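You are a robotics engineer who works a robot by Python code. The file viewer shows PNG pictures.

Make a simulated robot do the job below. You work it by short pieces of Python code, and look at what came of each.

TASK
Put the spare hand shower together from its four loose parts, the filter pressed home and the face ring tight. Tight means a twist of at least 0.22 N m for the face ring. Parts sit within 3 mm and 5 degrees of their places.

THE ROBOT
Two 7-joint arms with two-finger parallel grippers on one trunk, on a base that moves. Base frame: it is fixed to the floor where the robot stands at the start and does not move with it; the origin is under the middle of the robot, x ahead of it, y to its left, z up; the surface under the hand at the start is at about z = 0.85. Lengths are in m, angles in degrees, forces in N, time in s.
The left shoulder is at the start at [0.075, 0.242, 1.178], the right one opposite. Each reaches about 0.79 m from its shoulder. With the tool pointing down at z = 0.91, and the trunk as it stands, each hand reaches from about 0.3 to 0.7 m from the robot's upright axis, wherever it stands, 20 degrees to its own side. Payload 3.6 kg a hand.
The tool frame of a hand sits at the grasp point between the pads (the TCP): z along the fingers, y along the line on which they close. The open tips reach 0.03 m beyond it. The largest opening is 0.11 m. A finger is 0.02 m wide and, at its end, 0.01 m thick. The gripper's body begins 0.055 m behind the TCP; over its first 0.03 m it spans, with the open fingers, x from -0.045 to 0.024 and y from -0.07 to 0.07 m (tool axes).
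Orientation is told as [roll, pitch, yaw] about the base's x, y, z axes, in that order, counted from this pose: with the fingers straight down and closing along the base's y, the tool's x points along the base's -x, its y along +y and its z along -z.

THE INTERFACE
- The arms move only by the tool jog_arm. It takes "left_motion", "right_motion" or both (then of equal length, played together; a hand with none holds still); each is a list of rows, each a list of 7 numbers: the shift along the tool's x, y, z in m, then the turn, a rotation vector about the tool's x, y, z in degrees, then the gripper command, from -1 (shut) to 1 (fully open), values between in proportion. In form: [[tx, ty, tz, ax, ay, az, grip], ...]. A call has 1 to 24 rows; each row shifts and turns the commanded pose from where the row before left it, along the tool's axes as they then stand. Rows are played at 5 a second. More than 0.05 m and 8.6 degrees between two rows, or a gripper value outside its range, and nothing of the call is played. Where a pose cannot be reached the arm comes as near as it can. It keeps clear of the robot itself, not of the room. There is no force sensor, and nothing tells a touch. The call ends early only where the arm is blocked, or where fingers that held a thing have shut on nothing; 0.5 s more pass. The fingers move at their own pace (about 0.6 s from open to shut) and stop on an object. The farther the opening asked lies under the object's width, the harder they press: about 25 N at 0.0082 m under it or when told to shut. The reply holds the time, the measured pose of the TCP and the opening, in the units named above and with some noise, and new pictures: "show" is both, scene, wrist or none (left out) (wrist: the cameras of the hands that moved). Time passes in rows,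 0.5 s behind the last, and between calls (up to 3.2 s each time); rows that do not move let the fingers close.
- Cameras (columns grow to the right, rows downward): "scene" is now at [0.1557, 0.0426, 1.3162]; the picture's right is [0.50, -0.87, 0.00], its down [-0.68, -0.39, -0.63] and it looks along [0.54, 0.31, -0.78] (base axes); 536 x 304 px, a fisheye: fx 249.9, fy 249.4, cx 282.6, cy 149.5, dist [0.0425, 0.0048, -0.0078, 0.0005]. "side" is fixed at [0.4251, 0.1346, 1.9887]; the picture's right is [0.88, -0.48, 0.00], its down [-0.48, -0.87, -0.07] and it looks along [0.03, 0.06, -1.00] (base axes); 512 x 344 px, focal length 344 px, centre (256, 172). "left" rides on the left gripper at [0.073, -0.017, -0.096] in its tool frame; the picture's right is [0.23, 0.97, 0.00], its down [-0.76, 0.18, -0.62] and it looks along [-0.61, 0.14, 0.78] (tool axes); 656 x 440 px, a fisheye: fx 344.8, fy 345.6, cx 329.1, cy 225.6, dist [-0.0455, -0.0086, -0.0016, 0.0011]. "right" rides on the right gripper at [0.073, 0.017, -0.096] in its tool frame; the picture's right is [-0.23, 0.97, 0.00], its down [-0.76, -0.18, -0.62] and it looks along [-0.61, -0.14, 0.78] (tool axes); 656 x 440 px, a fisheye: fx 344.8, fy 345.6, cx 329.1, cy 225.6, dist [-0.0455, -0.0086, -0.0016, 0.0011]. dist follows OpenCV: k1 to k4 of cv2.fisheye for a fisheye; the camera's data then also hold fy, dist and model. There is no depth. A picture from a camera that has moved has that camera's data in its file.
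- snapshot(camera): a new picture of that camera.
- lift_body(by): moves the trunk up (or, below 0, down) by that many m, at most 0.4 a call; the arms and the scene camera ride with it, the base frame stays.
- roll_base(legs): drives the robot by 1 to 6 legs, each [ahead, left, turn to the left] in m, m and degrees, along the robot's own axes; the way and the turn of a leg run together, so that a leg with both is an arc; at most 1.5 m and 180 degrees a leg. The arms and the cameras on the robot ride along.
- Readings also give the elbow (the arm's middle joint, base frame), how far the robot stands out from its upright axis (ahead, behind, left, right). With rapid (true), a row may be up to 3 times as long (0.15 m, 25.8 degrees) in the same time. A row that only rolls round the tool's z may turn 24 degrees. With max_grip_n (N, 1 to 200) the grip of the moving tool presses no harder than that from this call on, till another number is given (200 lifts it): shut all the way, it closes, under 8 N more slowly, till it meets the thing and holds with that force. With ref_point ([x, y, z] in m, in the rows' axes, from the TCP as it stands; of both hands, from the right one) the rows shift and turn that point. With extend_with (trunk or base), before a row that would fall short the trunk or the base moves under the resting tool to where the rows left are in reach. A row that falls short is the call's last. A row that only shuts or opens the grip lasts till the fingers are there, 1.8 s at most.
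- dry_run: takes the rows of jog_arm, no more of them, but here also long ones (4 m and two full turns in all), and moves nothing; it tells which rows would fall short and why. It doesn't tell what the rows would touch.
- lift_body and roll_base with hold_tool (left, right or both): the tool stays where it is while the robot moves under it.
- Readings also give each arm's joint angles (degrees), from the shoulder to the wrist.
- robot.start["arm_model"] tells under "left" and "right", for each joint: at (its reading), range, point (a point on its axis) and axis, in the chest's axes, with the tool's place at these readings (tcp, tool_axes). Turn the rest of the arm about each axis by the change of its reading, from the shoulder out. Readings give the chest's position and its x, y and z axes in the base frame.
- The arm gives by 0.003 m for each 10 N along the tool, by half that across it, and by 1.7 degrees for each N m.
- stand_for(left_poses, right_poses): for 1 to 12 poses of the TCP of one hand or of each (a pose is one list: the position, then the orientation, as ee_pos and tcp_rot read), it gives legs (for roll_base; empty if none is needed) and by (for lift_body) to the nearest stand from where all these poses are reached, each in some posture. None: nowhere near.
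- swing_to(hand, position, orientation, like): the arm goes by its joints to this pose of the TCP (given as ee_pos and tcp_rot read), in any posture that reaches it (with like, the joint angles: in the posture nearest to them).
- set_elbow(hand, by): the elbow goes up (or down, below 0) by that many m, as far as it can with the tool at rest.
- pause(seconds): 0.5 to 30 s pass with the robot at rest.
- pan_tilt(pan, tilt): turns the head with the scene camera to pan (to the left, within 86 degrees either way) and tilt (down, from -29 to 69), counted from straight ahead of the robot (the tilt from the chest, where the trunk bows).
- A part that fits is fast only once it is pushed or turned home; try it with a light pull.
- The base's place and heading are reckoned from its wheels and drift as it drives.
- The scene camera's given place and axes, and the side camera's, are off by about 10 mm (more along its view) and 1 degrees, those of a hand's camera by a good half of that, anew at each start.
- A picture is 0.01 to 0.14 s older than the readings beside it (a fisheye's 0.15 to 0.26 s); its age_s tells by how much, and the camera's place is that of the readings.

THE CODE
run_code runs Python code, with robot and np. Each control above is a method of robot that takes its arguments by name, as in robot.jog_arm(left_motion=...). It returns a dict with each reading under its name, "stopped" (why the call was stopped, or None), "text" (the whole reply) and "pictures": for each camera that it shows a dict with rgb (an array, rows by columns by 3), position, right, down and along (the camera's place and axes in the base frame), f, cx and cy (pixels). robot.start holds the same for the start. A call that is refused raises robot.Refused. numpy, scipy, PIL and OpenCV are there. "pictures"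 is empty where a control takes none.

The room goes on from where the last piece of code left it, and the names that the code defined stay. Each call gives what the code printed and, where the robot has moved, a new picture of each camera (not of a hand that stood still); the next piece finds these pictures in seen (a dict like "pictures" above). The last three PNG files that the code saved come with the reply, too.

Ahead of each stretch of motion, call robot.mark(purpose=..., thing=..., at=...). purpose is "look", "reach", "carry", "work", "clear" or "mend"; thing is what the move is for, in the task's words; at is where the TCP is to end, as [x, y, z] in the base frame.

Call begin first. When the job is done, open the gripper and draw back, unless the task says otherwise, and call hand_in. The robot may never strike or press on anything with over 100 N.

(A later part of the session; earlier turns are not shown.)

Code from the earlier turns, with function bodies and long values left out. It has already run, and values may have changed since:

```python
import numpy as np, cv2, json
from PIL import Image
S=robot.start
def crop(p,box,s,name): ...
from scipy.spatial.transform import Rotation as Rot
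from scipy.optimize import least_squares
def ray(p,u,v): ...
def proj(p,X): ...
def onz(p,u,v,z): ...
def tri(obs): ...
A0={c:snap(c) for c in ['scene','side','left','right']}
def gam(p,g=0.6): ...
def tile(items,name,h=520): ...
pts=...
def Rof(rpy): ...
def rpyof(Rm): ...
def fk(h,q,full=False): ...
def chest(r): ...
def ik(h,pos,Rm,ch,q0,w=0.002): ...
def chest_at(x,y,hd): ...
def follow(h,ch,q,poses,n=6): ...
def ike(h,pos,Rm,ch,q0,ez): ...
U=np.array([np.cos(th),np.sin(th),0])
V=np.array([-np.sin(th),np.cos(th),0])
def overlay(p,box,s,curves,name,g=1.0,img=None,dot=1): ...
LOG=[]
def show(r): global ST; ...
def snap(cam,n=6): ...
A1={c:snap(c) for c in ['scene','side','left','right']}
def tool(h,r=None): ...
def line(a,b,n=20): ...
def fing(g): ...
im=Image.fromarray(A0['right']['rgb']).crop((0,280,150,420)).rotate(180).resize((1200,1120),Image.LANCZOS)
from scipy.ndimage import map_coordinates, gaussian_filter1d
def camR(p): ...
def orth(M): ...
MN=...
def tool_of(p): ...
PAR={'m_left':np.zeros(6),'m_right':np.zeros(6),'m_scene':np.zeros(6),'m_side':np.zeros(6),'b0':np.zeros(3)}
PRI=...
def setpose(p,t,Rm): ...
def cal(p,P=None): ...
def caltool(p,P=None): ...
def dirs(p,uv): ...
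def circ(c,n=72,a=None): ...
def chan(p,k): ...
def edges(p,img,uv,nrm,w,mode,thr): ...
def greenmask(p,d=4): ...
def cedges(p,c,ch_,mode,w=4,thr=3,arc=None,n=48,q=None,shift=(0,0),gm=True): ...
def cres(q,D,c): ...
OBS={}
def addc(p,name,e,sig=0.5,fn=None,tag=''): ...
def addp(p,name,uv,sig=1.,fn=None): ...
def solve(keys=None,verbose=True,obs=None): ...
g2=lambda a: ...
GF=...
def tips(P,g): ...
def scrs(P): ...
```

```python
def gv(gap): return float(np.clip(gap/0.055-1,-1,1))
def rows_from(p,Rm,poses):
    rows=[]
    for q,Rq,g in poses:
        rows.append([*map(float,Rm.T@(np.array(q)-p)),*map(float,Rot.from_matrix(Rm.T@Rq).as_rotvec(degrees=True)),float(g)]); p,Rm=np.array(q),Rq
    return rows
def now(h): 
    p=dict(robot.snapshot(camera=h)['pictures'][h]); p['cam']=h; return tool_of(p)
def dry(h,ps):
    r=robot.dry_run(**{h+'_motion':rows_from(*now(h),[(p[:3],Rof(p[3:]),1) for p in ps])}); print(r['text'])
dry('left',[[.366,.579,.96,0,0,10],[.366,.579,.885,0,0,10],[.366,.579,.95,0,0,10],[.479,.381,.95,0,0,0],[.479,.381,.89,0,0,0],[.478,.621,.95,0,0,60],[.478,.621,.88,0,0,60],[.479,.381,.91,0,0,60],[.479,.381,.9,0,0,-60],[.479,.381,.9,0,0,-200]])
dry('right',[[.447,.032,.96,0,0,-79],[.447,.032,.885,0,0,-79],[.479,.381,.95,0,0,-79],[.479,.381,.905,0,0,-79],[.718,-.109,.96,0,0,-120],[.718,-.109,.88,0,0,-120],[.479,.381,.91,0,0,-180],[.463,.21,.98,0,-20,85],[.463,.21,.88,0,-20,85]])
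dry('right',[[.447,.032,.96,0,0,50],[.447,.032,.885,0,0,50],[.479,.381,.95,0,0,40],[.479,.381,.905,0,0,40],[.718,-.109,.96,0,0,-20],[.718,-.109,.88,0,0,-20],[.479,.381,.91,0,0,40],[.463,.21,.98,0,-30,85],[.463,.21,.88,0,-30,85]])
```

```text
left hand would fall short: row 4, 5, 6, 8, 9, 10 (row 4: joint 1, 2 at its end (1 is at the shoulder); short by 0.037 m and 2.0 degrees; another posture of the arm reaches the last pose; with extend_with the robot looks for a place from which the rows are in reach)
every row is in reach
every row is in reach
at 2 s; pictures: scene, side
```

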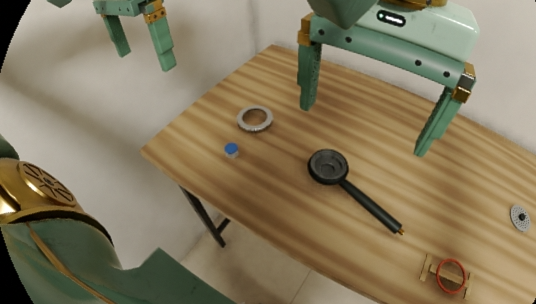

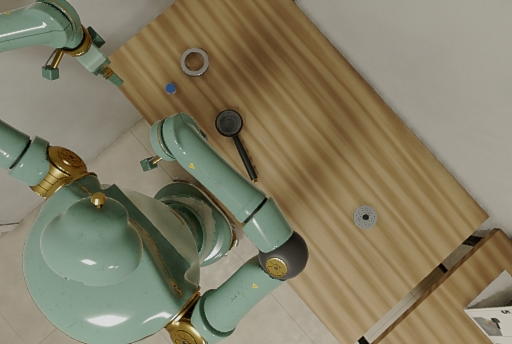

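```python
ch=chest(ST); q0=np.array(ST['left_joint angles'])
for ez in(1.06,1.10,1.14):
    q1,err,el=ike('left',[.366,.579,.965],Rof([0,0,10]),ch,np.array([40,65,-40,120,110,-120,70.]),ez); print(q1.round(0),err,el.round(3))
    for s in np.linspace(0,1,7):
        p,Rm,pp=fk('left',q0+(q1-q0)*s,True); p=ch[0]+ch[1]@p; e=ch[0]+ch[1]@pp[3]
        print('   ',p.round(3),rpyof(ch[1]@Rm).round(0),'v tcp %.2f v elbow %.2f'%(p@V,e@V))
```

```text
[  49.   59.  -32.  118.  131. -144.   97.] 3.183496520172598e-13 [0.117 0.692 1.06 ]
    [0.262 0.598 1.181] [ 0. -0. 14.] v tcp 0.53 v elbow 0.63
    [0.255 0.629 1.148] [-2.  1. 17.] v tcp 0.57 v elbow 0.67
    [0.257 0.647 1.107] [-3.  2. 19.] v tcp 0.58 v elbow 0.69
    [0.27  0.651 1.063] [-4.  3. 18.] v tcp 0.59 v elbow 0.70
    [0.294 0.64  1.022] [-4.  4. 17.] v tcp 0.57 v elbow 0.70
    [0.327 0.616 0.988] [-2.  3. 14.] v tcp 0.54 v elbow 0.68
    [0.366 0.579 0.965] [-0. -0. 10.] v tcp 0.50 v elbow 0.66
[  60.   65.  -48.  119.  125. -128.   88.] 8.50675815812463e-13 [0.112 0.706 1.1  ]
    [0.262 0.598 1.181] [ 0. -0. 14.] v tcp 0.53 v elbow 0.63
    [0.254 0.632 1.148] [-3. -0. 19.] v tcp 0.57 v elbow 0.66
    [0.257 0.651 1.106] [-5.  1. 21.] v tcp 0.59 v elbow 0.69
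    [0.271 0.654 1.061] [-6.  2. 21.] v tcp 0.59 v elbow 0.70
    [0.295 0.641 1.02 ] [-5.  2. 19.] v tcp 0.57 v elbow 0.70
    [0.328 0.615 0.987] [-4.  2. 15.] v tcp 0.54 v elbow 0.69
    [0.366 0.579 0.965] [-0. -0. 10.] v tcp 0.50 v elbow 0.67
[  78.   69.  -71.  119.  122. -115.   82.] 2.7343632846828757e-13 [0.11  0.714 1.14 ]
    [0.262 0.598 1.181] [ 0. -0. 14.] v tcp 0.53 v elbow 0.63
    [0.252 0.636 1.147] [-4. -1. 21.] v tcp 0.57 v elbow 0.66
    [0.253 0.655 1.102] [-7. -0. 24.] v tcp 0.59 v elbow 0.69
    [0.269 0.654 1.056] [-9.  1. 24.] v tcp 0.59 v elbow 0.70
    [0.296 0.638 1.014] [-9.  2. 21.] v tcp 0.57 v elbow 0.70
    [0.33  0.61  0.984] [-6.  2. 16.] v tcp 0.53 v elbow 0.70
    [0.366 0.579 0.965] [-0. -0. 10.] v tcp 0.50 v elbow 0.68
at 2 s; pictures: none, as the robot has not moved
```

```python
for p,uvs in[(A0['left'],[(469,5),(467,24)]),(A0['side'],[(85,170),(107,152),(25,221)]),(A1['left'],[(414,5),(404,34)])]:
    print([round(onz(cal(p),u,v,0)@V,3) for u,v in uvs])
print(tri([(cal(A0['left']),602.5,72),(cal(A1['left']),474.5,76.5),(cal(A1['right']),630,31),(cal(A0['side']),99,65)]))
print(tri([(cal(A1['left']),336.5,352),(cal(A1['scene']),273,44),(cal(A0['scene']),186,41)]))
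cs=[np.array([U*u+V*v for u in np.linspace(-1,1,60)]) for v in (0.75,0.85)]
overlay(cal(A1['left']),(300,0,560,120),5,cs,'a.png',dot=2);
```

```text
[np.float64(0.819), np.float64(0.819)]
[np.float64(0.789), np.float64(0.788), np.float64(0.783)]
[np.float64(0.812), np.float64(0.814)]
(array([0.1938561 , 0.76517929, 0.86856642]), [array([ 1.1, -0.1]), array([-1.1,  0.1]), array([-1. ,  0.1]), array([-0.5, -0.2])])
(array([0.82410101, 0.90459063, 0.85398271]), [array([-0.4,  1.1]), array([-0.8,  0.4]), array([0.5, 0.1])])
at 2 s; pictures: a.png
```

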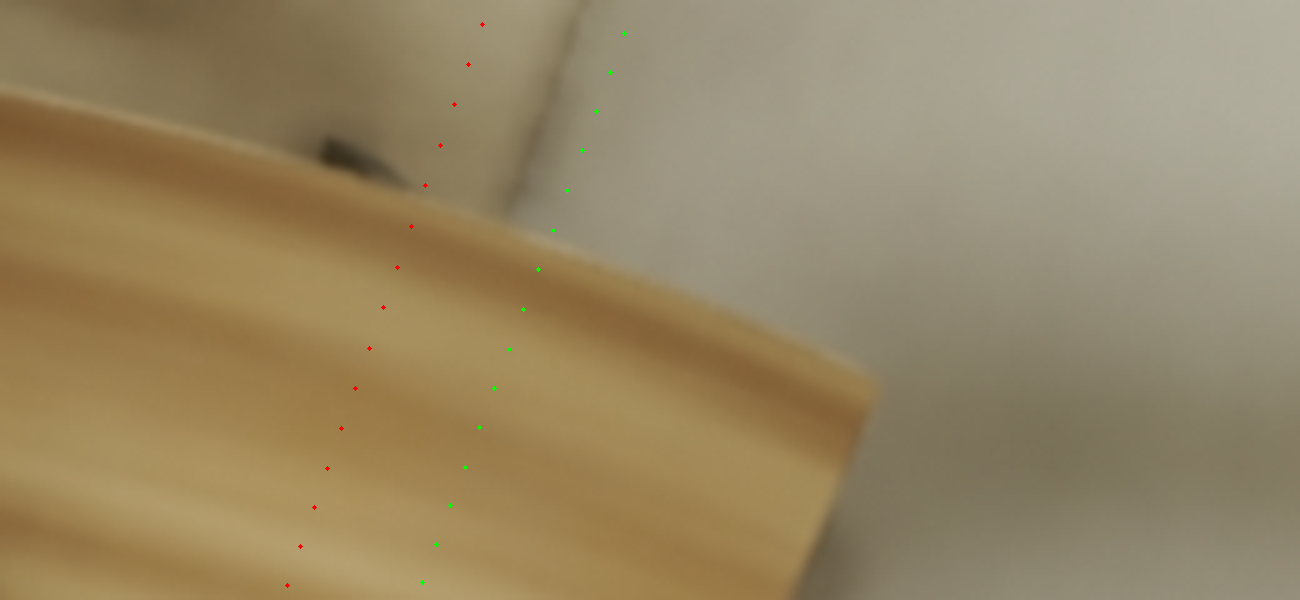

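```python
CMD={h:[*now(h),1.0] for h in('left','right')}
def ease(n):
    if n<=2: return np.linspace(0,1,n+1)[1:]
    v=np.sin(np.pi*(np.arange(n)+.7)/(n+.4))**.8; return np.cumsum(v)/v.sum()
def path(h,pos,rpy=None,g=None,via=(),n=None,vmax=.042,amax=7.5):
    p0,Ra,g0=CMD[h]; Rb=Ra if rpy is None else (Rof(rpy) if np.ndim(rpy)==1 else rpy); g=g0 if g is None else g
    cp_=np.array([p0,*via,pos],float); t=np.linspace(0,1,200); k=len(cp_)-1
    from math import comb
    B=sum(comb(k,i)*((1-t)**(k-i)*t**i)[:,None]*cp_[i] for i in range(k+1)); Ls=np.r_[0,np.cumsum(np.linalg.norm(np.diff(B,axis=0),axis=1))]+t*1e-9
    rv=Rot.from_matrix(Ra.T@Rb).as_rotvec()
    if n is None:
        for n in range(1,25):
            m=np.diff(np.r_[0,ease(n)]).max()
            if m*Ls[-1]<=vmax and m*np.degrees(np.linalg.norm(rv))<=amax: break
    return [(np.array([np.interp(s*Ls[-1],Ls,B[:,j]) for j in range(3)]),Ra@Rot.from_rotvec(rv*s).as_matrix(),g0+(g-g0)*min(1,s*1.5)) for s in ease(n)]
def play(quiet=False,**kw):
    args={}; hs=[h for h in('left','right') if h in kw]
    for h in hs:
        ps=kw.pop(h); args[h+'_motion']=rows_from(CMD[h][0],CMD[h][1],ps); args['_'+h]=list(ps[-1])
    ends={h:args.pop('_'+h) for h in hs}
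    global ST
    r=robot.jog_arm(**args,**kw); ST=r; LOG.append({k:v for k,v in r.items() if k!='pictures'})
    for h in hs:
        CMD[h]=ends[h]; t,Rt=now(h)
        print(h,'t',r['time_s'],'cmd',(CMD[h][0]*1000).round(1),rpyof(CMD[h][1]).round(2),'| at',(t*1000).round(1),rpyof(Rt).round(2),'| read',r[h+'_ee_pos'],r[h+'_tcp_rot'],'gap',r[h+'_finger_gap'],'q',r[h+'_joint angles'])
    if r['stopped']: print('STOPPED',r['text'])
    ex=[k for k in r if k not in S and k!='pictures']
    if ex: print({k:r[k] for k in ex})
    return r
robot.mark(purpose='reach',thing='seal',at=[.447,.032,.955])
play(right=path('right',[.447,.032,.955],[0,0,50],gv(.10),via=[[.43,.08,1.1]]))
robot.mark(purpose='reach',thing='filter',at=[.366,.579,.955])
show(robot.swing_to(hand='left',position=[.366,.579,.955],orientation=[0,0,10],like=[60,65,-48,119,125,-125,88]))
CMD['left']=[np.array([.366,.579,.955]),Rof([0,0,10]),1.0]; print(now('left'))
```

```text
right t 5.0 cmd [447.  32. 955.] [ 0.  0. 50.] | at [448.4  31.4 953.3] [-0.06 -0.21 50.15] | read [0.4474, 0.0296, 0.9548] [-0.1, -0.2, 50.2] gap 0.0997 q [113.2, 55.7, -113.8, 133.2, -119.1, 90.3, -166.7]
{"right joints allow a turn about the tool's z of": [360.0, -10.0]}
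time_s: 7.4
left_ee_pos: [0.3666, 0.5796, 0.953]
left_tcp_rot: [0.1, 0.0, 10.0]
left_finger_gap: 0.1098
left_joint angles: [60.4, 65.7, -50.5, 118.4, 122.2, -124.8, 86.1]
left_elbow: [0.1124, 0.7065, 1.0987]
right_ee_pos: [0.4471, 0.0297, 0.9551]
right_tcp_rot: [-0.1, -0.2, 50.1]
right_finger_gap: 0.0997
right_joint angles: [113.2, 55.6, -113.8, 133.2, -119.1, 90.3, -166.6]
right_elbow: [0.4181, -0.2481, 1.2144]
trunk travel left (down, up): [-0.294, 0.469]
robot x, y, heading: [0.0374, 0.1583, 14.0]
stands out: [0.473, 0.316, 0.592, 0.554]
chest position: [0.0921, 0.1698, 1.1804]
chest axes: [[0.9588, 0.2392, -0.1532], [-0.2421, 0.9703, -0.0001], [0.1486, 0.0372, 0.9882]]
head pan, tilt: [29.7, 51.2]
(array([0.36635662, 0.57851599, 0.95401731]), array([[-0.98456128, -0.17503458, -0.0014107 ],
       [-0.17503543,  0.98456201,  0.00050095],
       [ 0.00130124,  0.00074014, -0.99999888]]))
at 7 s; pictures: scene, right, left, side
```

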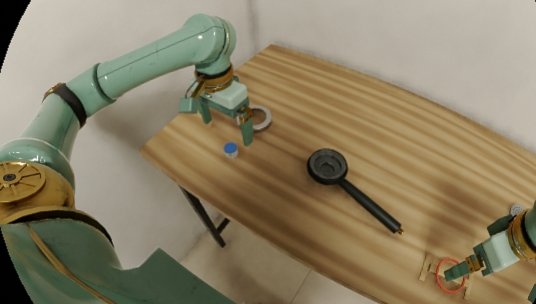

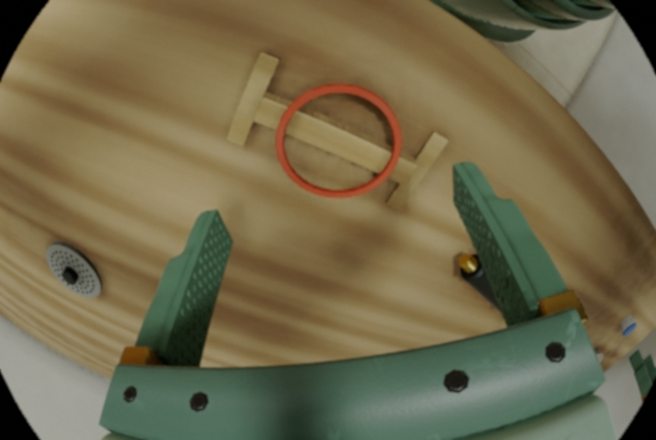

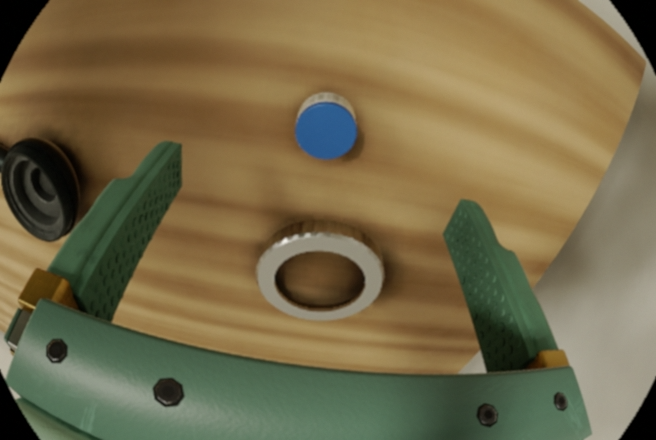

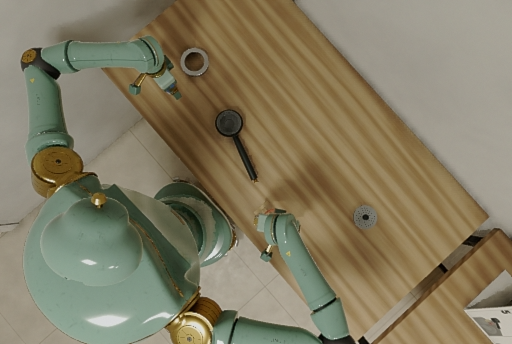

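```python
VW={}
def views(tag,cams):
    o={}
    for c in cams:
        p=snap(c); p['name']=tag+c; o[c]=p; VW[p['name']]=p
        if c in('left','right'):
            t,Rt=tool_of(p); print(c,'cam-tool minus reading',((t-tool(c)[0])*1000).round(1))
    return o
def reg(p,s=.0006,a=.0015):
    k='v_'+p['name']; PAR[k]=np.zeros(6); PRI[k]=(np.zeros(6),[s]*3+[a]*3)
A2=views('2',['left','right','scene'])
crop(gam(A2['left'],.8),(240,80,410,330),5,'a.png')
crop(gam(A2['left'],.55),(0,125,110,255),9,'b.png')
tile([(A2['right'],(215,40,460,215)),(A2['right'],(35,230,115,310))],'c.png',700)
```

```text
left cam-tool minus reading [-0.2 -1.1  1. ]
right cam-tool minus reading [ 1.1  1.7 -1.5]
at 7 s; pictures: a.png, b.png, c.png
```

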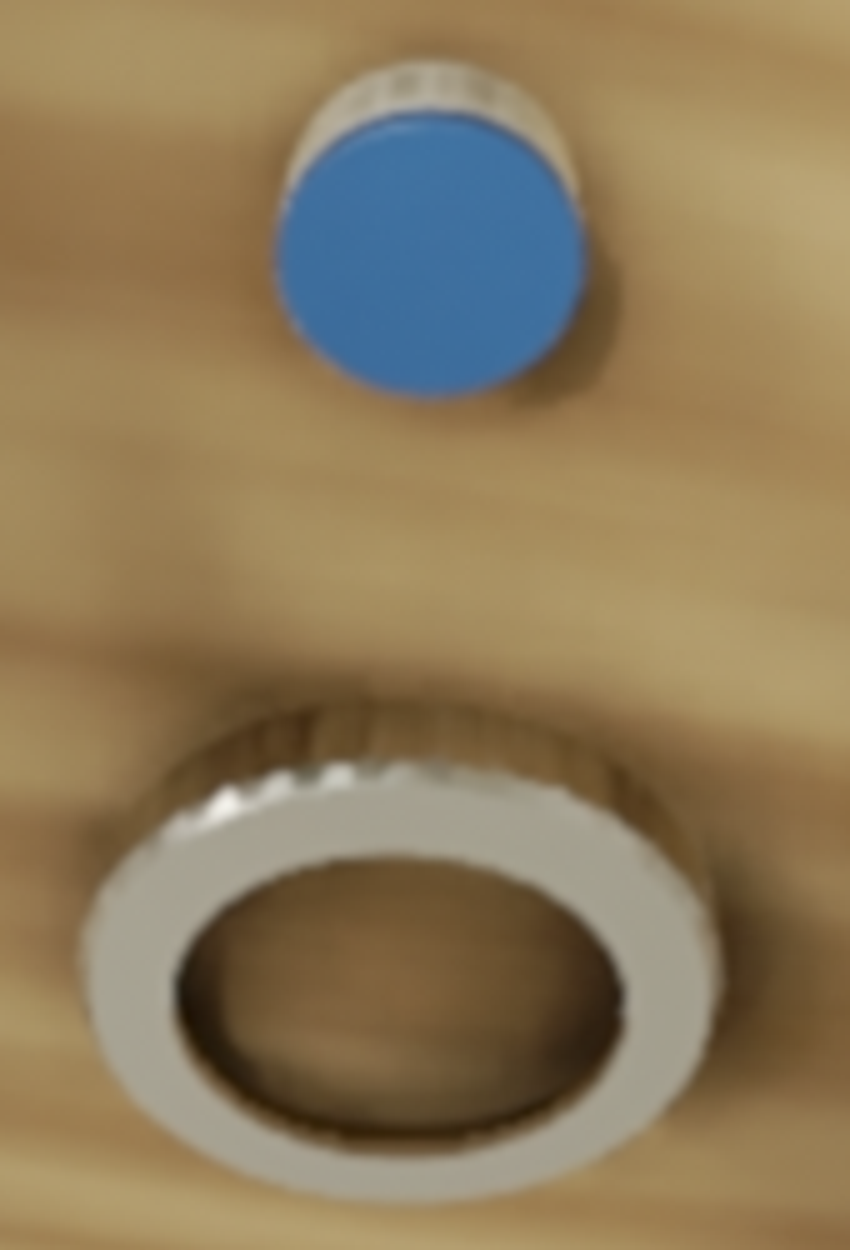

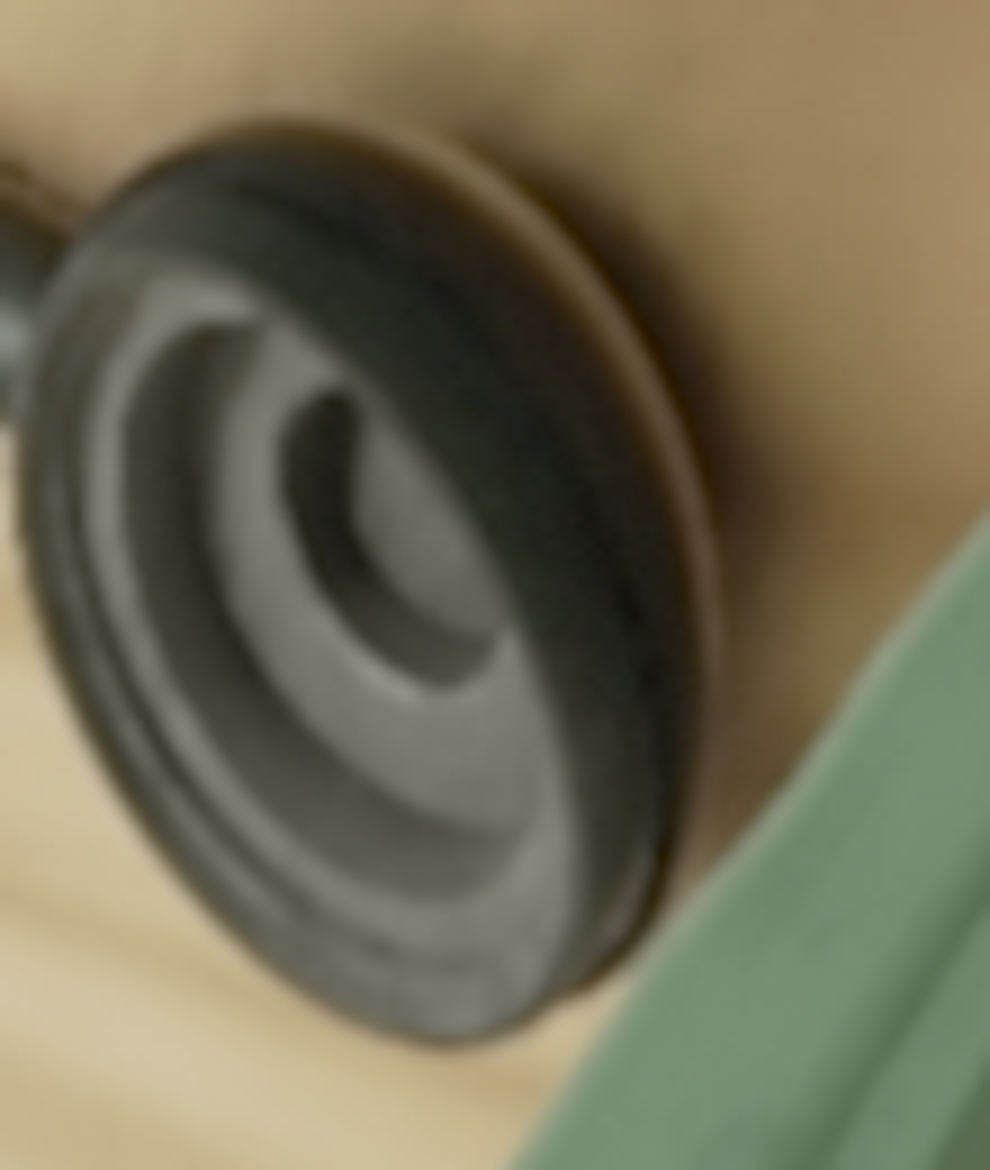

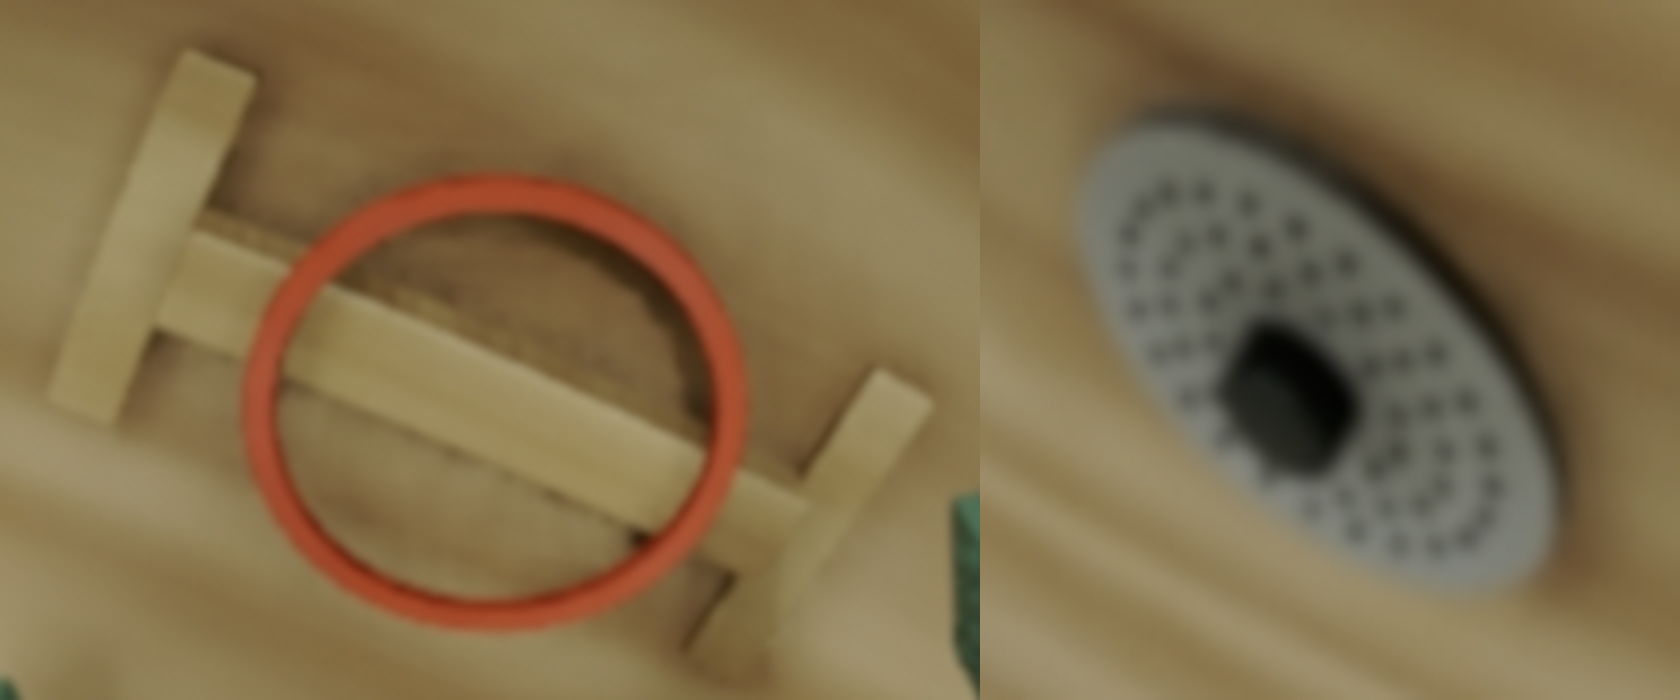

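```python
for A in(A0,A1):
    for p in A.values(): VW[p['name']]=p
for A in(A0,A1,A2):
    for h in('left','right'): reg(A[h],.0008)
addp(A2['left'],'filter',(240+431/5-.5,80+258/5-.5)); addp(A2['left'],'ring',(240+401/5-.5,80+1020/5-.5),2); addp(A2['right'],'seal',(215+496/4-.5,40+412/4-.5),2); addp(A2['right'],'knob',(35+(1275-980)/8.75-.5,230+423/8.75-.5))
solve(verbose=False)
PAR['filter'][3]=.0155; PAR['seal'][3]=.0335; PAR['ring'][3]=.0305
PAR['ringo']=np.array([.044]); PAR['plate']=np.r_[PAR['knob'][:2],PAR['knob'][2]-.008,.038]
def feats(p,which,w=3):
    q=cal(p)
    if 'f' in which: addc(p,'filter',cedges(p,PAR['filter'],'blue','fall',w,5,arc=(-110,110)))
    if 's' in which: addc(p,'seal',cedges(p,PAR['seal'],'red','ridge',w+4,8))
    if 'r' in which:
        addc(p,'ring',cedges(p,PAR['ring'],'grey','rise',w,3))
        addc(p,'ringo',cedges(p,np.r_[PAR['ring'][:3],PAR['ringo']],'grey','fall',w,3,arc=(-80,80)),fn=lambda P:np.r_[P['ring'][:2],P['ring'][2]-.0005,P['ringo']])
    if 'p' in which: addc(p,'plate',cedges(p,PAR['plate'],'grey','fall',w,3,arc=(-100,100)))
FE={'0left':'fs','0right':'fsrp','1left':'fr','1right':'fsrp','2left':'fr','2right':'sp','0side':'sp','0scene':'s','1scene':'s'}
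for it in range(2):
    for k,w_ in FE.items(): feats(VW[k],w_,4-it)
    for k in list(OBS):
        if k[1].endswith('_pt') and (k[0],k[1][:-3]) in OBS: del OBS[k]
    solve(verbose=it==1)
```

```text
m_left [ 3.2 -1.9 11.4 -0.6 -2.2  2.7] +- [0.3 2.1 2.7 3.  2.2 1.8]
m_right [-3.7 -5.6 -1.9  6.7  9.2 -6.5] +- [0.3 2.2 2.7 2.9 2.  1.7]
m_scene [ 1.5 -4.  -4.7 10.9  1.1  0.1] +- [3.7 5.5 3.  9.4 6.1 4.6]
m_side [ 6.5  1.3 -4.8  2.9  7.8 10. ] +- [8.6 8.5 5.2 7.4 7.6 3.4]
b0 [-0.1  0.2 -5.7] +- [0.9 1.1 1.8]
tip [ 9.5 21.9] +- [0.2 3.4]
scr [ 22.7  45.3  24.8 -70.4] +- [0.9 0.8 0.4 3.4]
filter [366.  579.4 876.6  15.9] +- [0.9 0.8 3.7 0.2]
seal [446.5  33.6 870.9  33.3] +- [0.9 0.8 3.6 0.2]
knob [ 713.4 -105.7  870.1    8. ] +- [ 3.1  1.8  4.2 10. ]
head [477.7 380.  886.9  40. ] +- [ 1.8  1.4  4.5 10. ]
ring [478.5 621.2 872.   33.2] +- [1.2 1.  3.7 0.2]
brass [458.5 170.1 872.1   5. ] +- [ 1.6  1.1  4.3 10. ]
v_0left [-0.7 -0.4  0.2 -0.4  0.5 -1. ] +- [0.8 0.8 0.6 1.4 1.4 1.6]
v_0right [ 0.8  0.5  0.3  1.2 -1.  -0. ] +- [0.8 0.8 0.7 1.3 1.4 1.3]
v_1left [-0.3  0.6 -0.3  0.7  0.7  0.3] +- [0.7 0.7 0.8 1.5 1.4 1.4]
v_1right [ 0.5  0.  -0.6 -1.1 -0.   1.3] +- [0.7 0.7 0.6 1.3 1.3 1.4]
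v_2left [ 0.  -0.3  0.6  0.1 -0.6  0.1] +- [0.7 0.6 0.8 1.4 1.5 1.4]
v_2right [-0.3 -0.4 -0.2 -0.3  0.2 -0.7] +- [0.7 0.8 0.7 1.5 1.4 1.5]
ringo [46.8] +- [0.3]
plate [ 714.1 -106.2  862.7   38.7] +- [2.1 1.4 3.8 0.4]
{'left/tips': 0.4, 'left/scr': 0.18, 'right/tips': 0.52, 'right/scr': 0.2, '0scene/filter_pt': 0.27, '0side/filter_pt': 0.23, '0right/knob_pt': 0.43, '0side/knob_pt': 0.11, '0left/knob_pt': 0.32, '0left/head_pt': 0.46, '0right/head_pt': 0.05, '0scene/head_pt': 0.53, '0side/head_pt': 0.19, '0left/ring_pt': 1.82, '0scene/ring_pt': 0.11, '0side/ring_pt': 0.11, '0left/brass_pt': 0.57, '0right/brass_pt': 0.48, '0scene/brass_pt': 0.28, '0side/brass_pt': 0.36, '1right/head_pt': 0.81, '1right/knob_pt': 0.49, '1right/brass_pt': 0.58, '1scene/filter_pt': 0.45, '1scene/ring_pt': 0.28, '1scene/head_pt': 0.47, '1scene/brass_pt': 0.21, '2right/knob_pt': 0.56, '0left/filter': 0.11, '0left/seal': 0.17, '0right/filter': 0.26, '0right/seal': 0.12, '0right/ring': 0.35, '0right/ringo': 0.16, '0right/plate': 0.19, '1left/filter': 0.13, '1left/ring': 0.17, '1left/ringo': 0.21, '1right/filter': 0.15, '1right/seal': 0.14, '1right/ring': 0.16, '1right/ringo': 0.27, '1right/plate': 0.16, '2left/filter': 0.12, '2left/ring': 0.26, '2left/ringo': 0.2, '2right/seal': 0.24, '2right/plate': 0.16, '0side/seal': 0.15, '0side/plate': 0.1, '0scene/seal': 0.1, '1scene/seal': 0.1}
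at 7 s; pictures: none, as the robot has not moved
```

```python
def px(pts,box,s): return (np.array(pts,float)+.5)/s+np.array(box[:2])-.5
p=A2['left']
HP={'boreT':[(282,440),(330,392),(320,585),(400,675),(450,690),(495,665)],'boreB':[(355,480),(385,575),(440,625),(480,632),(362,530)],
'floor':[(215,470),(225,580),(290,710),(390,800),(490,830),(235,370)],'ledI':[(122,480),(140,390),(200,330),(150,620),(230,760),(340,865),(440,900),(500,875)],
'ledO':[(85,470),(110,620),(190,780),(290,890),(110,350)],'stepI':[(62,520),(100,670),(190,830),(280,915),(440,968)],
'head':[(18,500),(80,720),(200,900),(330,1015),(450,1048),(540,1000),(578,880),(540,670),(450,470),(330,340),(200,265),(110,250)]}
ini={'boreT':(-.02,.016),'boreB':(-.03,.016),'floor':(-.02,.03),'ledI':(-.008,.03),'ledO':(-.008,.036),'stepI':(-.004,.036)}
def hc(P,k): return P['head'] if k=='head' else np.r_[P['head'][:2],P['head'][2]+P[k][0],P[k][1]]
for k,v in ini.items(): PAR[k]=np.array(v); PRI[k]=(np.array(v),[.01,.01])
for k,v in HP.items(): addc(p,k,px(v,(0,125),9),.7,fn=lambda P,k=k:hc(P,k))
OBS[('geo','a')]=(lambda P:np.array([P['boreT'][1]-P['boreB'][1],P['boreT'][0]-P['floor'][0],P['floor'][1]-P['ledI'][1],P['ledI'][0]-P['ledO'][0],P['ledO'][1]-P['stepI'][1]])*1000,2.)
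addc(A0['left'],'boreT',px([(445,470),(470,535),(520,568),(570,577),(640,560),(700,500),(470,385)],(255,125),11),.6,fn=lambda P:hc(P,'boreT'))
addc(A0['left'],'ledI',px([(315,500),(340,600),(420,685),(500,720),(580,730),(760,660),(335,410)],(255,125),11),.6,fn=lambda P:hc(P,'ledI'))
PAR['tab']=np.array([.856]); PRI['tab']=(np.array([.855]),[.01])
addc(p,'ringB',px([(200,752),(300,708),(400,697),(500,706),(600,748),(680,825)],(240,80),5),1.,fn=lambda P:np.r_[P['ring'][:2],P['tab'],P['ringo']])
PAR['fB']=np.array([.0155]);PRI['fB']=(np.array([.0155]),[.0007])
addc(p,'filtB',px([(300,150),(350,85),(430,60),(500,78),(560,140)],(240,80),5),.7,fn=lambda P:np.r_[P['filter'][:2],P['tab'],P['fB']])
addc(A0['scene'],'filtB',px([(200,340),(250,365),(310,350),(345,315),(358,280)],(135,115),500/30),.5,fn=lambda P:np.r_[P['filter'][:2],P['tab'],P['fB']])
addc(A0['left'],'filtB',px([(110,220),(125,160),(170,118),(220,108),(260,115)],(449,102),10),.5,fn=lambda P:np.r_[P['filter'][:2],P['tab'],P['fB']])
addc(A0['right'],'filtB',px([(180,200),(190,140),(225,115),(185,260),(205,305)],(616,49),12.5),.7,fn=lambda P:np.r_[P['filter'][:2],P['tab'],P['fB']])
solve()
overlay(cal(p),(0,125,110,255),9,[circ(hc(PAR,k)) for k in HP],'a.png',g=.55,dot=2);
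```

```text
m_left [ 3.1 -1.6 11.4  1.4 -1.9  3.5] +- [0.3 2.  2.5 2.8 2.  1.7]
m_right [-3.6 -5.4 -1.9  7.5  8.9 -7.3] +- [0.3 2.  2.5 2.9 2.  1.7]
m_scene [-0.1 -4.1 -4.1 10.5  4.3 -0.4] +- [3.  5.1 2.8 8.8 4.8 3.7]
m_side [ 6.8  1.3 -4.5  2.8  7.5  9.7] +- [8.7 8.5 5.1 7.4 7.6 3.3]
b0 [ 0.1  0.  -5.4] +- [0.9 1.  1.6]
tip [ 9.5 21.9] +- [0.2 3.2]
scr [ 22.4  45.4  24.9 -70.4] +- [0.9 0.8 0.4 3.2]
filter [365.7 579.4 876.1  15.9] +- [0.8 0.8 3.4 0.2]
seal [446.4  33.5 871.1  33.2] +- [0.9 0.8 3.4 0.2]
knob [ 713.2 -105.5  870.3    8. ] +- [ 3.   1.8  4.  10. ]
head [477.9 380.  888.5  41. ] +- [1.  0.7 3.4 0.4]
ring [478.1 621.  871.4  33.2] +- [1.1 0.9 3.4 0.2]
brass [458.4 169.9 872.1   5. ] +- [ 1.6  1.1  4.2 10. ]
v_0left [-0.5 -0.5  0.4 -0.8  0.2 -0.5] +- [0.8 0.8 0.6 1.4 1.4 1.4]
v_0right [ 0.8  0.6  0.2  0.9 -1.2  0. ] +- [0.8 0.8 0.7 1.3 1.5 1.3]
v_1left [-0.2  0.6 -0.2  0.7  0.6  0.3] +- [0.7 0.7 0.8 1.5 1.4 1.4]
v_1right [ 0.5  0.  -0.7 -1.2  0.   1.5] +- [0.7 0.7 0.6 1.3 1.3 1.4]
v_2left [-0.2 -0.3  0.5  0.4  0.  -0.5] +- [0.7 0.6 0.7 1.4 1.4 1.3]
v_2right [-0.3 -0.4 -0.2 -0.3  0.2 -0.7] +- [0.7 0.8 0.7 1.5 1.4 1.5]
ringo [46.8] +- [0.3]
plate [ 714.  -106.1  862.8   38.7] +- [2.1 1.4 3.6 0.4]
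boreT [-19.7  16. ] +- [0.6 0.3]
boreB [-28.9  16. ] +- [0.8 0.6]
floor [-19.2  30. ] +- [0.7 0.6]
ledI [-6.8 29.9] +- [0.6 0.3]
ledO [-5.8 35.2] +- [0.8 0.8]
stepI [-1.8 35. ] +- [0.8 0.9]
tab [854.4] +- [3.4]
fB [15.6] +- [0.3]
{'left/tips': 0.48, 'left/scr': 0.23, 'right/tips': 0.55, 'right/scr': 0.21, '0scene/filter_pt': 0.12, '0side/filter_pt': 0.23, '0right/knob_pt': 0.41, '0side/knob_pt': 0.11, '0left/knob_pt': 0.39, '0left/head_pt': 0.88, '0right/head_pt': 0.82, '0scene/head_pt': 0.37, '0side/head_pt': 0.32, '0left/ring_pt': 1.7, '0scene/ring_pt': 0.43, '0side/ring_pt': 0.07, '0left/brass_pt': 0.58, '0right/brass_pt': 0.5, '0scene/brass_pt': 0.23, '0side/brass_pt': 0.38, '1right/head_pt': 1.16, '1right/knob_pt': 0.47, '1right/brass_pt': 0.59, '1scene/filter_pt': 0.51, '1scene/ring_pt': 0.38, '1scene/head_pt': 0.66, '1scene/brass_pt': 0.26, '2right/knob_pt': 0.6, '0left/filter': 0.2, '0left/seal': 0.16, '0right/filter': 0.27, '0right/seal': 0.12, '0right/ring': 0.34, '0right/ringo': 0.15, '0right/plate': 0.19, '1left/filter': 0.13, '1left/ring': 0.16, '1left/ringo': 0.2, '1right/filter': 0.15, '1right/seal': 0.14, '1right/ring': 0.17, '1right/ringo': 0.28, '1right/plate': 0.16, '2left/filter': 0.12, '2left/ring': 0.28, '2left/ringo': 0.23, '2right/seal': 0.24, '2right/plate': 0.16, '0side/seal': 0.15, '0side/plate': 0.11, '0scene/seal': 0.12, '1scene/seal': 0.09, '2left/boreT': 0.53, '2left/boreB': 0.74, '2left/floor': 2.48, '2left/ledI': 0.4, '2left/ledO': 0.49, '2left/stepI': 0.55, '2left/head': 0.74, 'geo/a': 0.5, '0left/boreT': 0.21, '0left/ledI': 0.1, '2left/ringB': 0.5, '2left/filtB': 0.13, '0scene/filtB': 0.21, '0left/filtB': 0.18, '0right/filtB': 0.28}
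at 7 s; pictures: a.png
```

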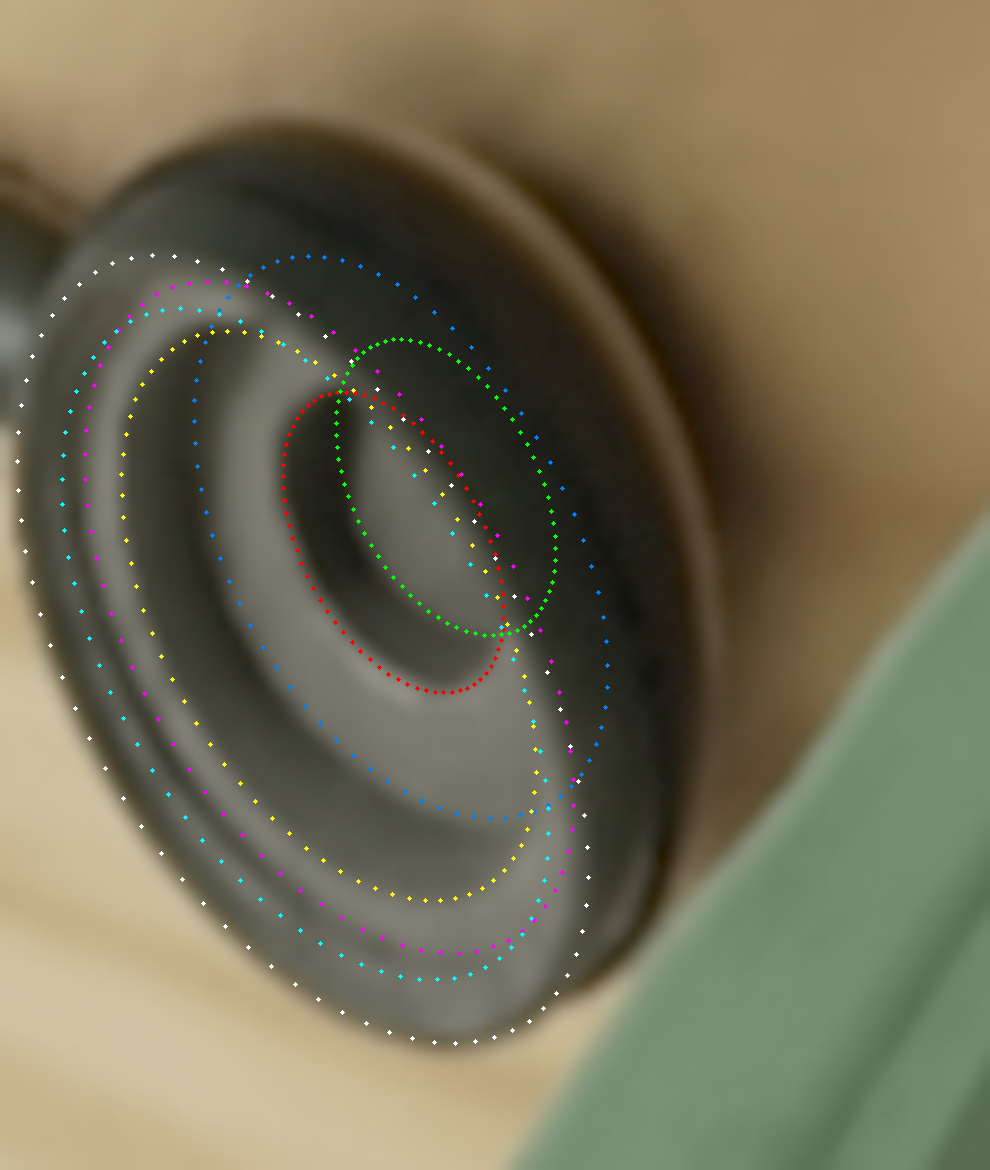

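```python
def off(h): return now(h)[0]-CMD[h][0]
tg=np.r_[PAR['filter'][:2],PAR['filter'][2]-.008+PAR['tip'][1]]-PAR['v_2left'][:3]-off('left')
robot.mark(purpose='reach',thing='filter',at=list(map(float,tg)))
play(left=path('left',tg,None,gv(.044),n=5))
A3=views('3',['left'])
p=A3['left']; t,Rt=tool_of(p)
overlay(cal(p),(200,110,460,330),4.5,[circ(PAR['filter']),circ(np.r_[PAR['filter'][:2],PAR['tab'],PAR['fB']]),t+tips(PAR,ST['left_finger_gap'])@Rt.T],'a.png',dot=2);
```

```text
left t 9.4 cmd [365.5 580.2 890.5] [ 0.  0. 10.] | at [364.  579.8 889.5] [ 0.05  0.34 10.24] | read [0.3654, 0.5804, 0.8908] [0.1, 0.3, 10.2] gap 0.044 q [50.4, 63.9, -49.9, 115.7, 108.7, -115.2, 78.4]
{"left joints allow a turn about the tool's z of": [270.0, -90.0]}
left cam-tool minus reading [-1.4 -0.6 -1.3]
at 9 s; pictures: scene, left, side, a.png
```

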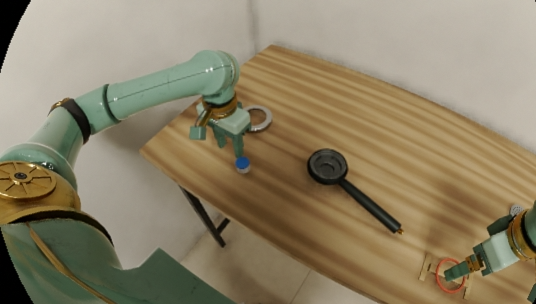

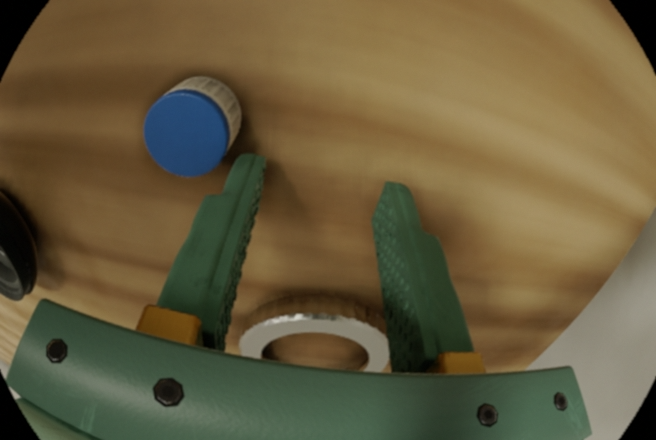

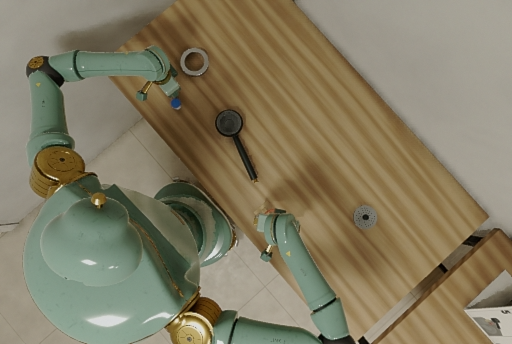

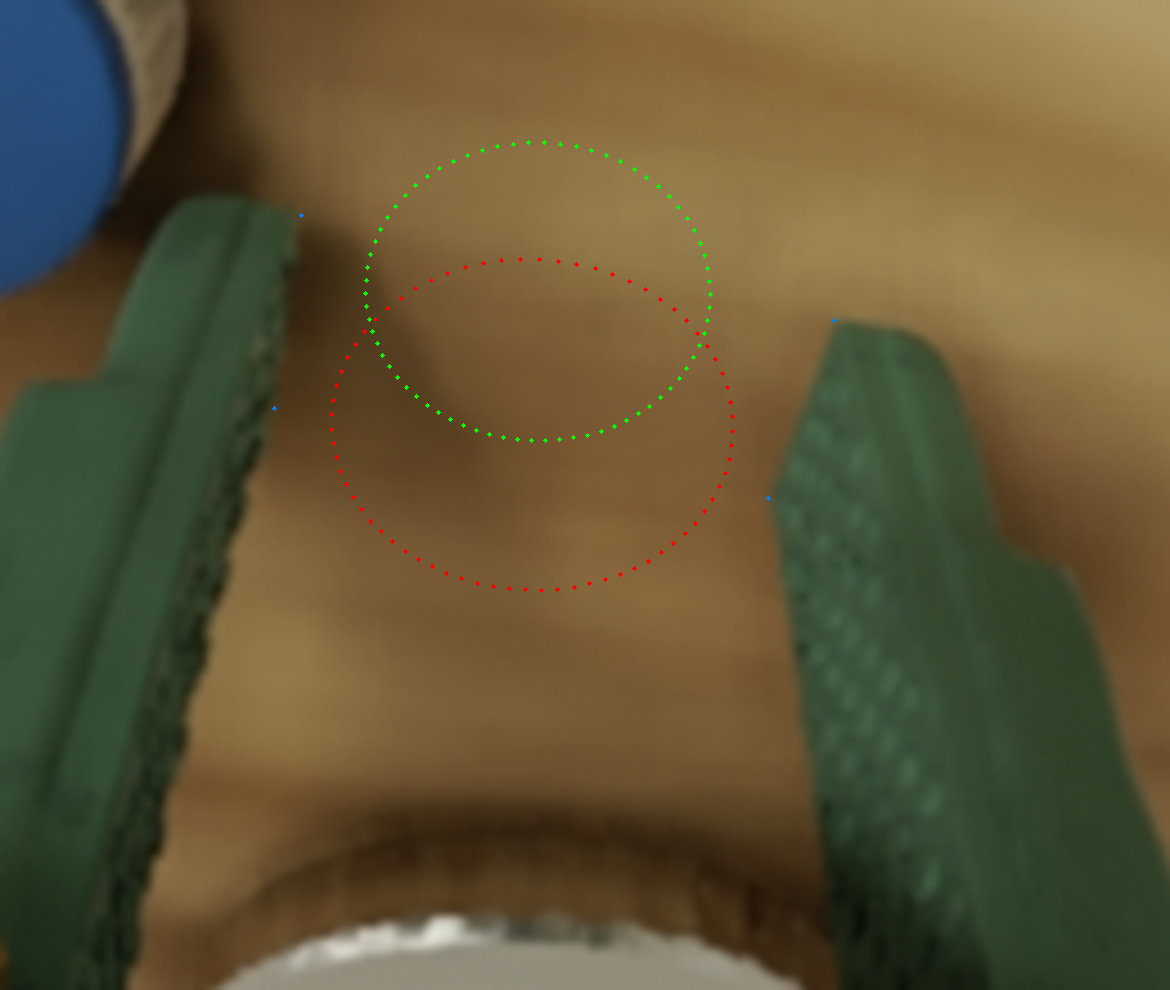

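```python
def fitc(p,c0,ch_,mode,free=(0,1),w=(8,4,3),arc=None,thr=4,q=None,n=60,gm=True):
    c=np.array(c0,float); q=q or cal(p); free=list(free)
    for w_ in w:
        e=cedges(p,c,ch_,mode,w_,thr,arc,n,q=q,gm=gm); D=dirs(p,e)
        def f(x):
            cc=c.copy(); cc[free]=x; return cres(q,D,cc)
        s=least_squares(f,c[free],x_scale=.001,loss='soft_l1',f_scale=.5); c[free]=s.x
    print('fit',(c*1000).round(2),'n',len(e),'rms',np.sqrt(np.mean(s.fun**2)).round(2)); return c
q=cal(p)
c0=np.r_[onz(q,186,133,PAR['filter'][2]),PAR['filter'][3]]
F2=fitc(p,c0,'blue','fall',arc=(-110,110)); fitc(p,c0,'blue','fall',free=(0,1,2),arc=(-110,110))
print('moved',np.linalg.norm(F2[:2]-PAR['filter'][:2]))
print('in tool',Rt.T@(F2[:3]-t))
overlay(q,(0,60,480,400),3,[circ(F2),circ(np.r_[F2[:2],PAR['tab'],PAR['fB']]),circ(PAR['ring']),circ(np.r_[PAR['ring'][:3],PAR['ringo']]),circ(np.r_[PAR['ring'][:2],PAR['tab'],PAR['ringo']]),circ(PAR['head']),circ(hc(PAR,'ledI'))],'a.png',dot=1,g=.7)
print(ST['text'])
```

```text
fit [356.03 526.59 876.08  15.91] n 60 rms 0.19
fit [356.32 526.45 875.68  15.91] n 60 rms 0.15
moved 0.05364460077116448
in tool [ 0.01725576 -0.05099861  0.0134496 ]
time_s: 9.4
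left_ee_pos: [0.3654, 0.5804, 0.8908]
left_tcp_rot: [0.1, 0.3, 10.2]
left_finger_gap: 0.044
left_joint angles: [50.4, 63.9, -49.9, 115.7, 108.7, -115.2, 78.4]
left_elbow: [0.1056, 0.6983, 1.0709]
right_ee_pos: [0.4474, 0.0298, 0.955]
right_tcp_rot: [-0.1, -0.2, 50.1]
right_finger_gap: 0.0997
right_joint angles: [113.2, 55.6, -113.8, 133.2, -119.1, 90.3, -166.6]
right_elbow: [0.4181, -0.2481, 1.2144]
left joints allow a turn about the tool's z of: [270.0, -90.0]
trunk travel left (down, up): [-0.294, 0.469]
robot x, y, heading: [0.0374, 0.1583, 14.0]
stands out: [0.472, 0.316, 0.588, 0.554]
chest position: [0.0925, 0.1698, 1.1803]
chest axes: [[0.9587, 0.2392, -0.1536], [-0.2421, 0.9703, -0.0001], [0.149, 0.0372, 0.9881]]
head pan, tilt: [29.7, 51.2]
at 9 s; pictures: a.png
```

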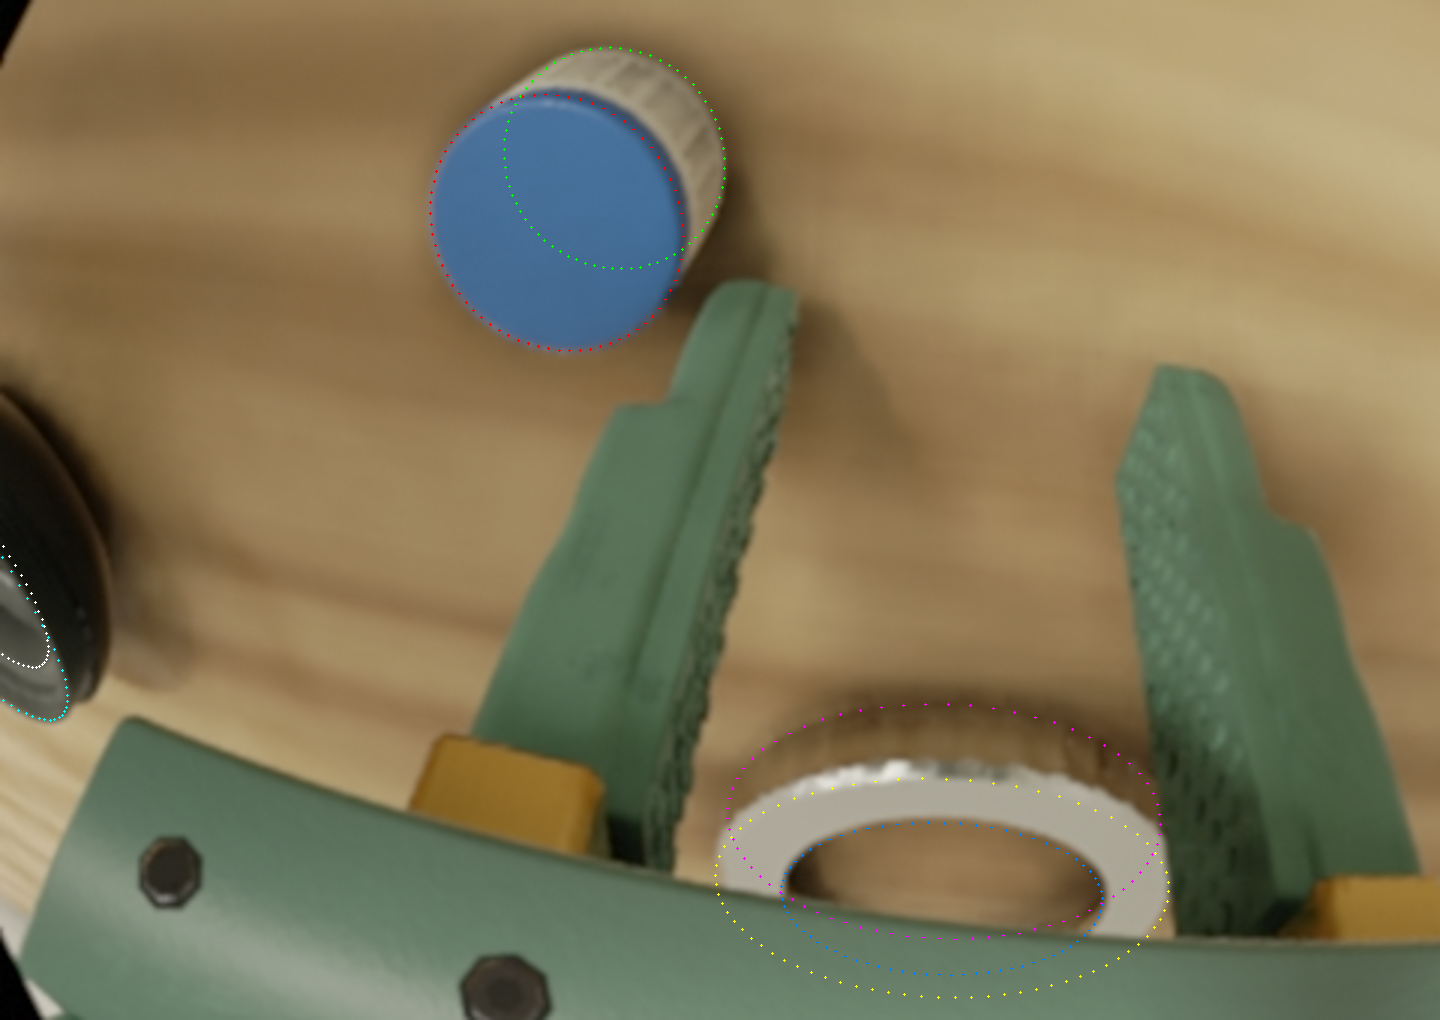

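```python
p0=CMD['left'][0]; tg=np.array([F2[0]+.0008,F2[1]+.0004,.910])
robot.mark(purpose='mend',thing='filter',at=[float(tg[0]),float(tg[1]),.8905])
ps=path('left',tg,None,None,via=[p0+[0,.003,.04],tg+[0,0,.02]],n=10)
ps=[(a,b,gv(.044) if i<4 else gv(.060)) for i,(a,b,c) in enumerate(ps)]
print([(a*1000).round(0) for a,b,c in ps])
play(left=ps)
A4=views('4',['left']); p=A4['left']; t,Rt=tool_of(p)
c=fitc(p,F2,'blue','fall',free=(0,1,2),arc=(-110,110)); print('in tool',(Rt.T@(c[:3]-t)*1000).round(1))
```

```text
[array([366., 580., 894.]), array([365., 580., 900.]), array([365., 577., 908.]), array([364., 570., 916.]), array([362., 560., 921.]), array([360., 549., 923.]), array([359., 539., 922.]), array([357., 531., 918.]), array([357., 528., 913.]), array([357., 527., 910.])]
left t 11.7 cmd [356.8 527.  910. ] [ 0.  0. 10.] | at [356.6 527.1 909.1] [ 0.15  0.3  10.27] | read [0.3565, 0.5267, 0.9094] [0.1, 0.2, 10.2] gap 0.0598 q [54.9, 60.6, -53.7, 123.7, 113.3, -121.6, 93.2]
{"left joints allow a turn about the tool's z of": [280.0, -80.0]}
left cam-tool minus reading [ 0.1  0.4 -0.3]
fit [357.72 527.34 873.86  15.91] n 60 rms 0.17
in tool [-1.3  0.  35.2]
at 12 s; pictures: scene, left, side
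```

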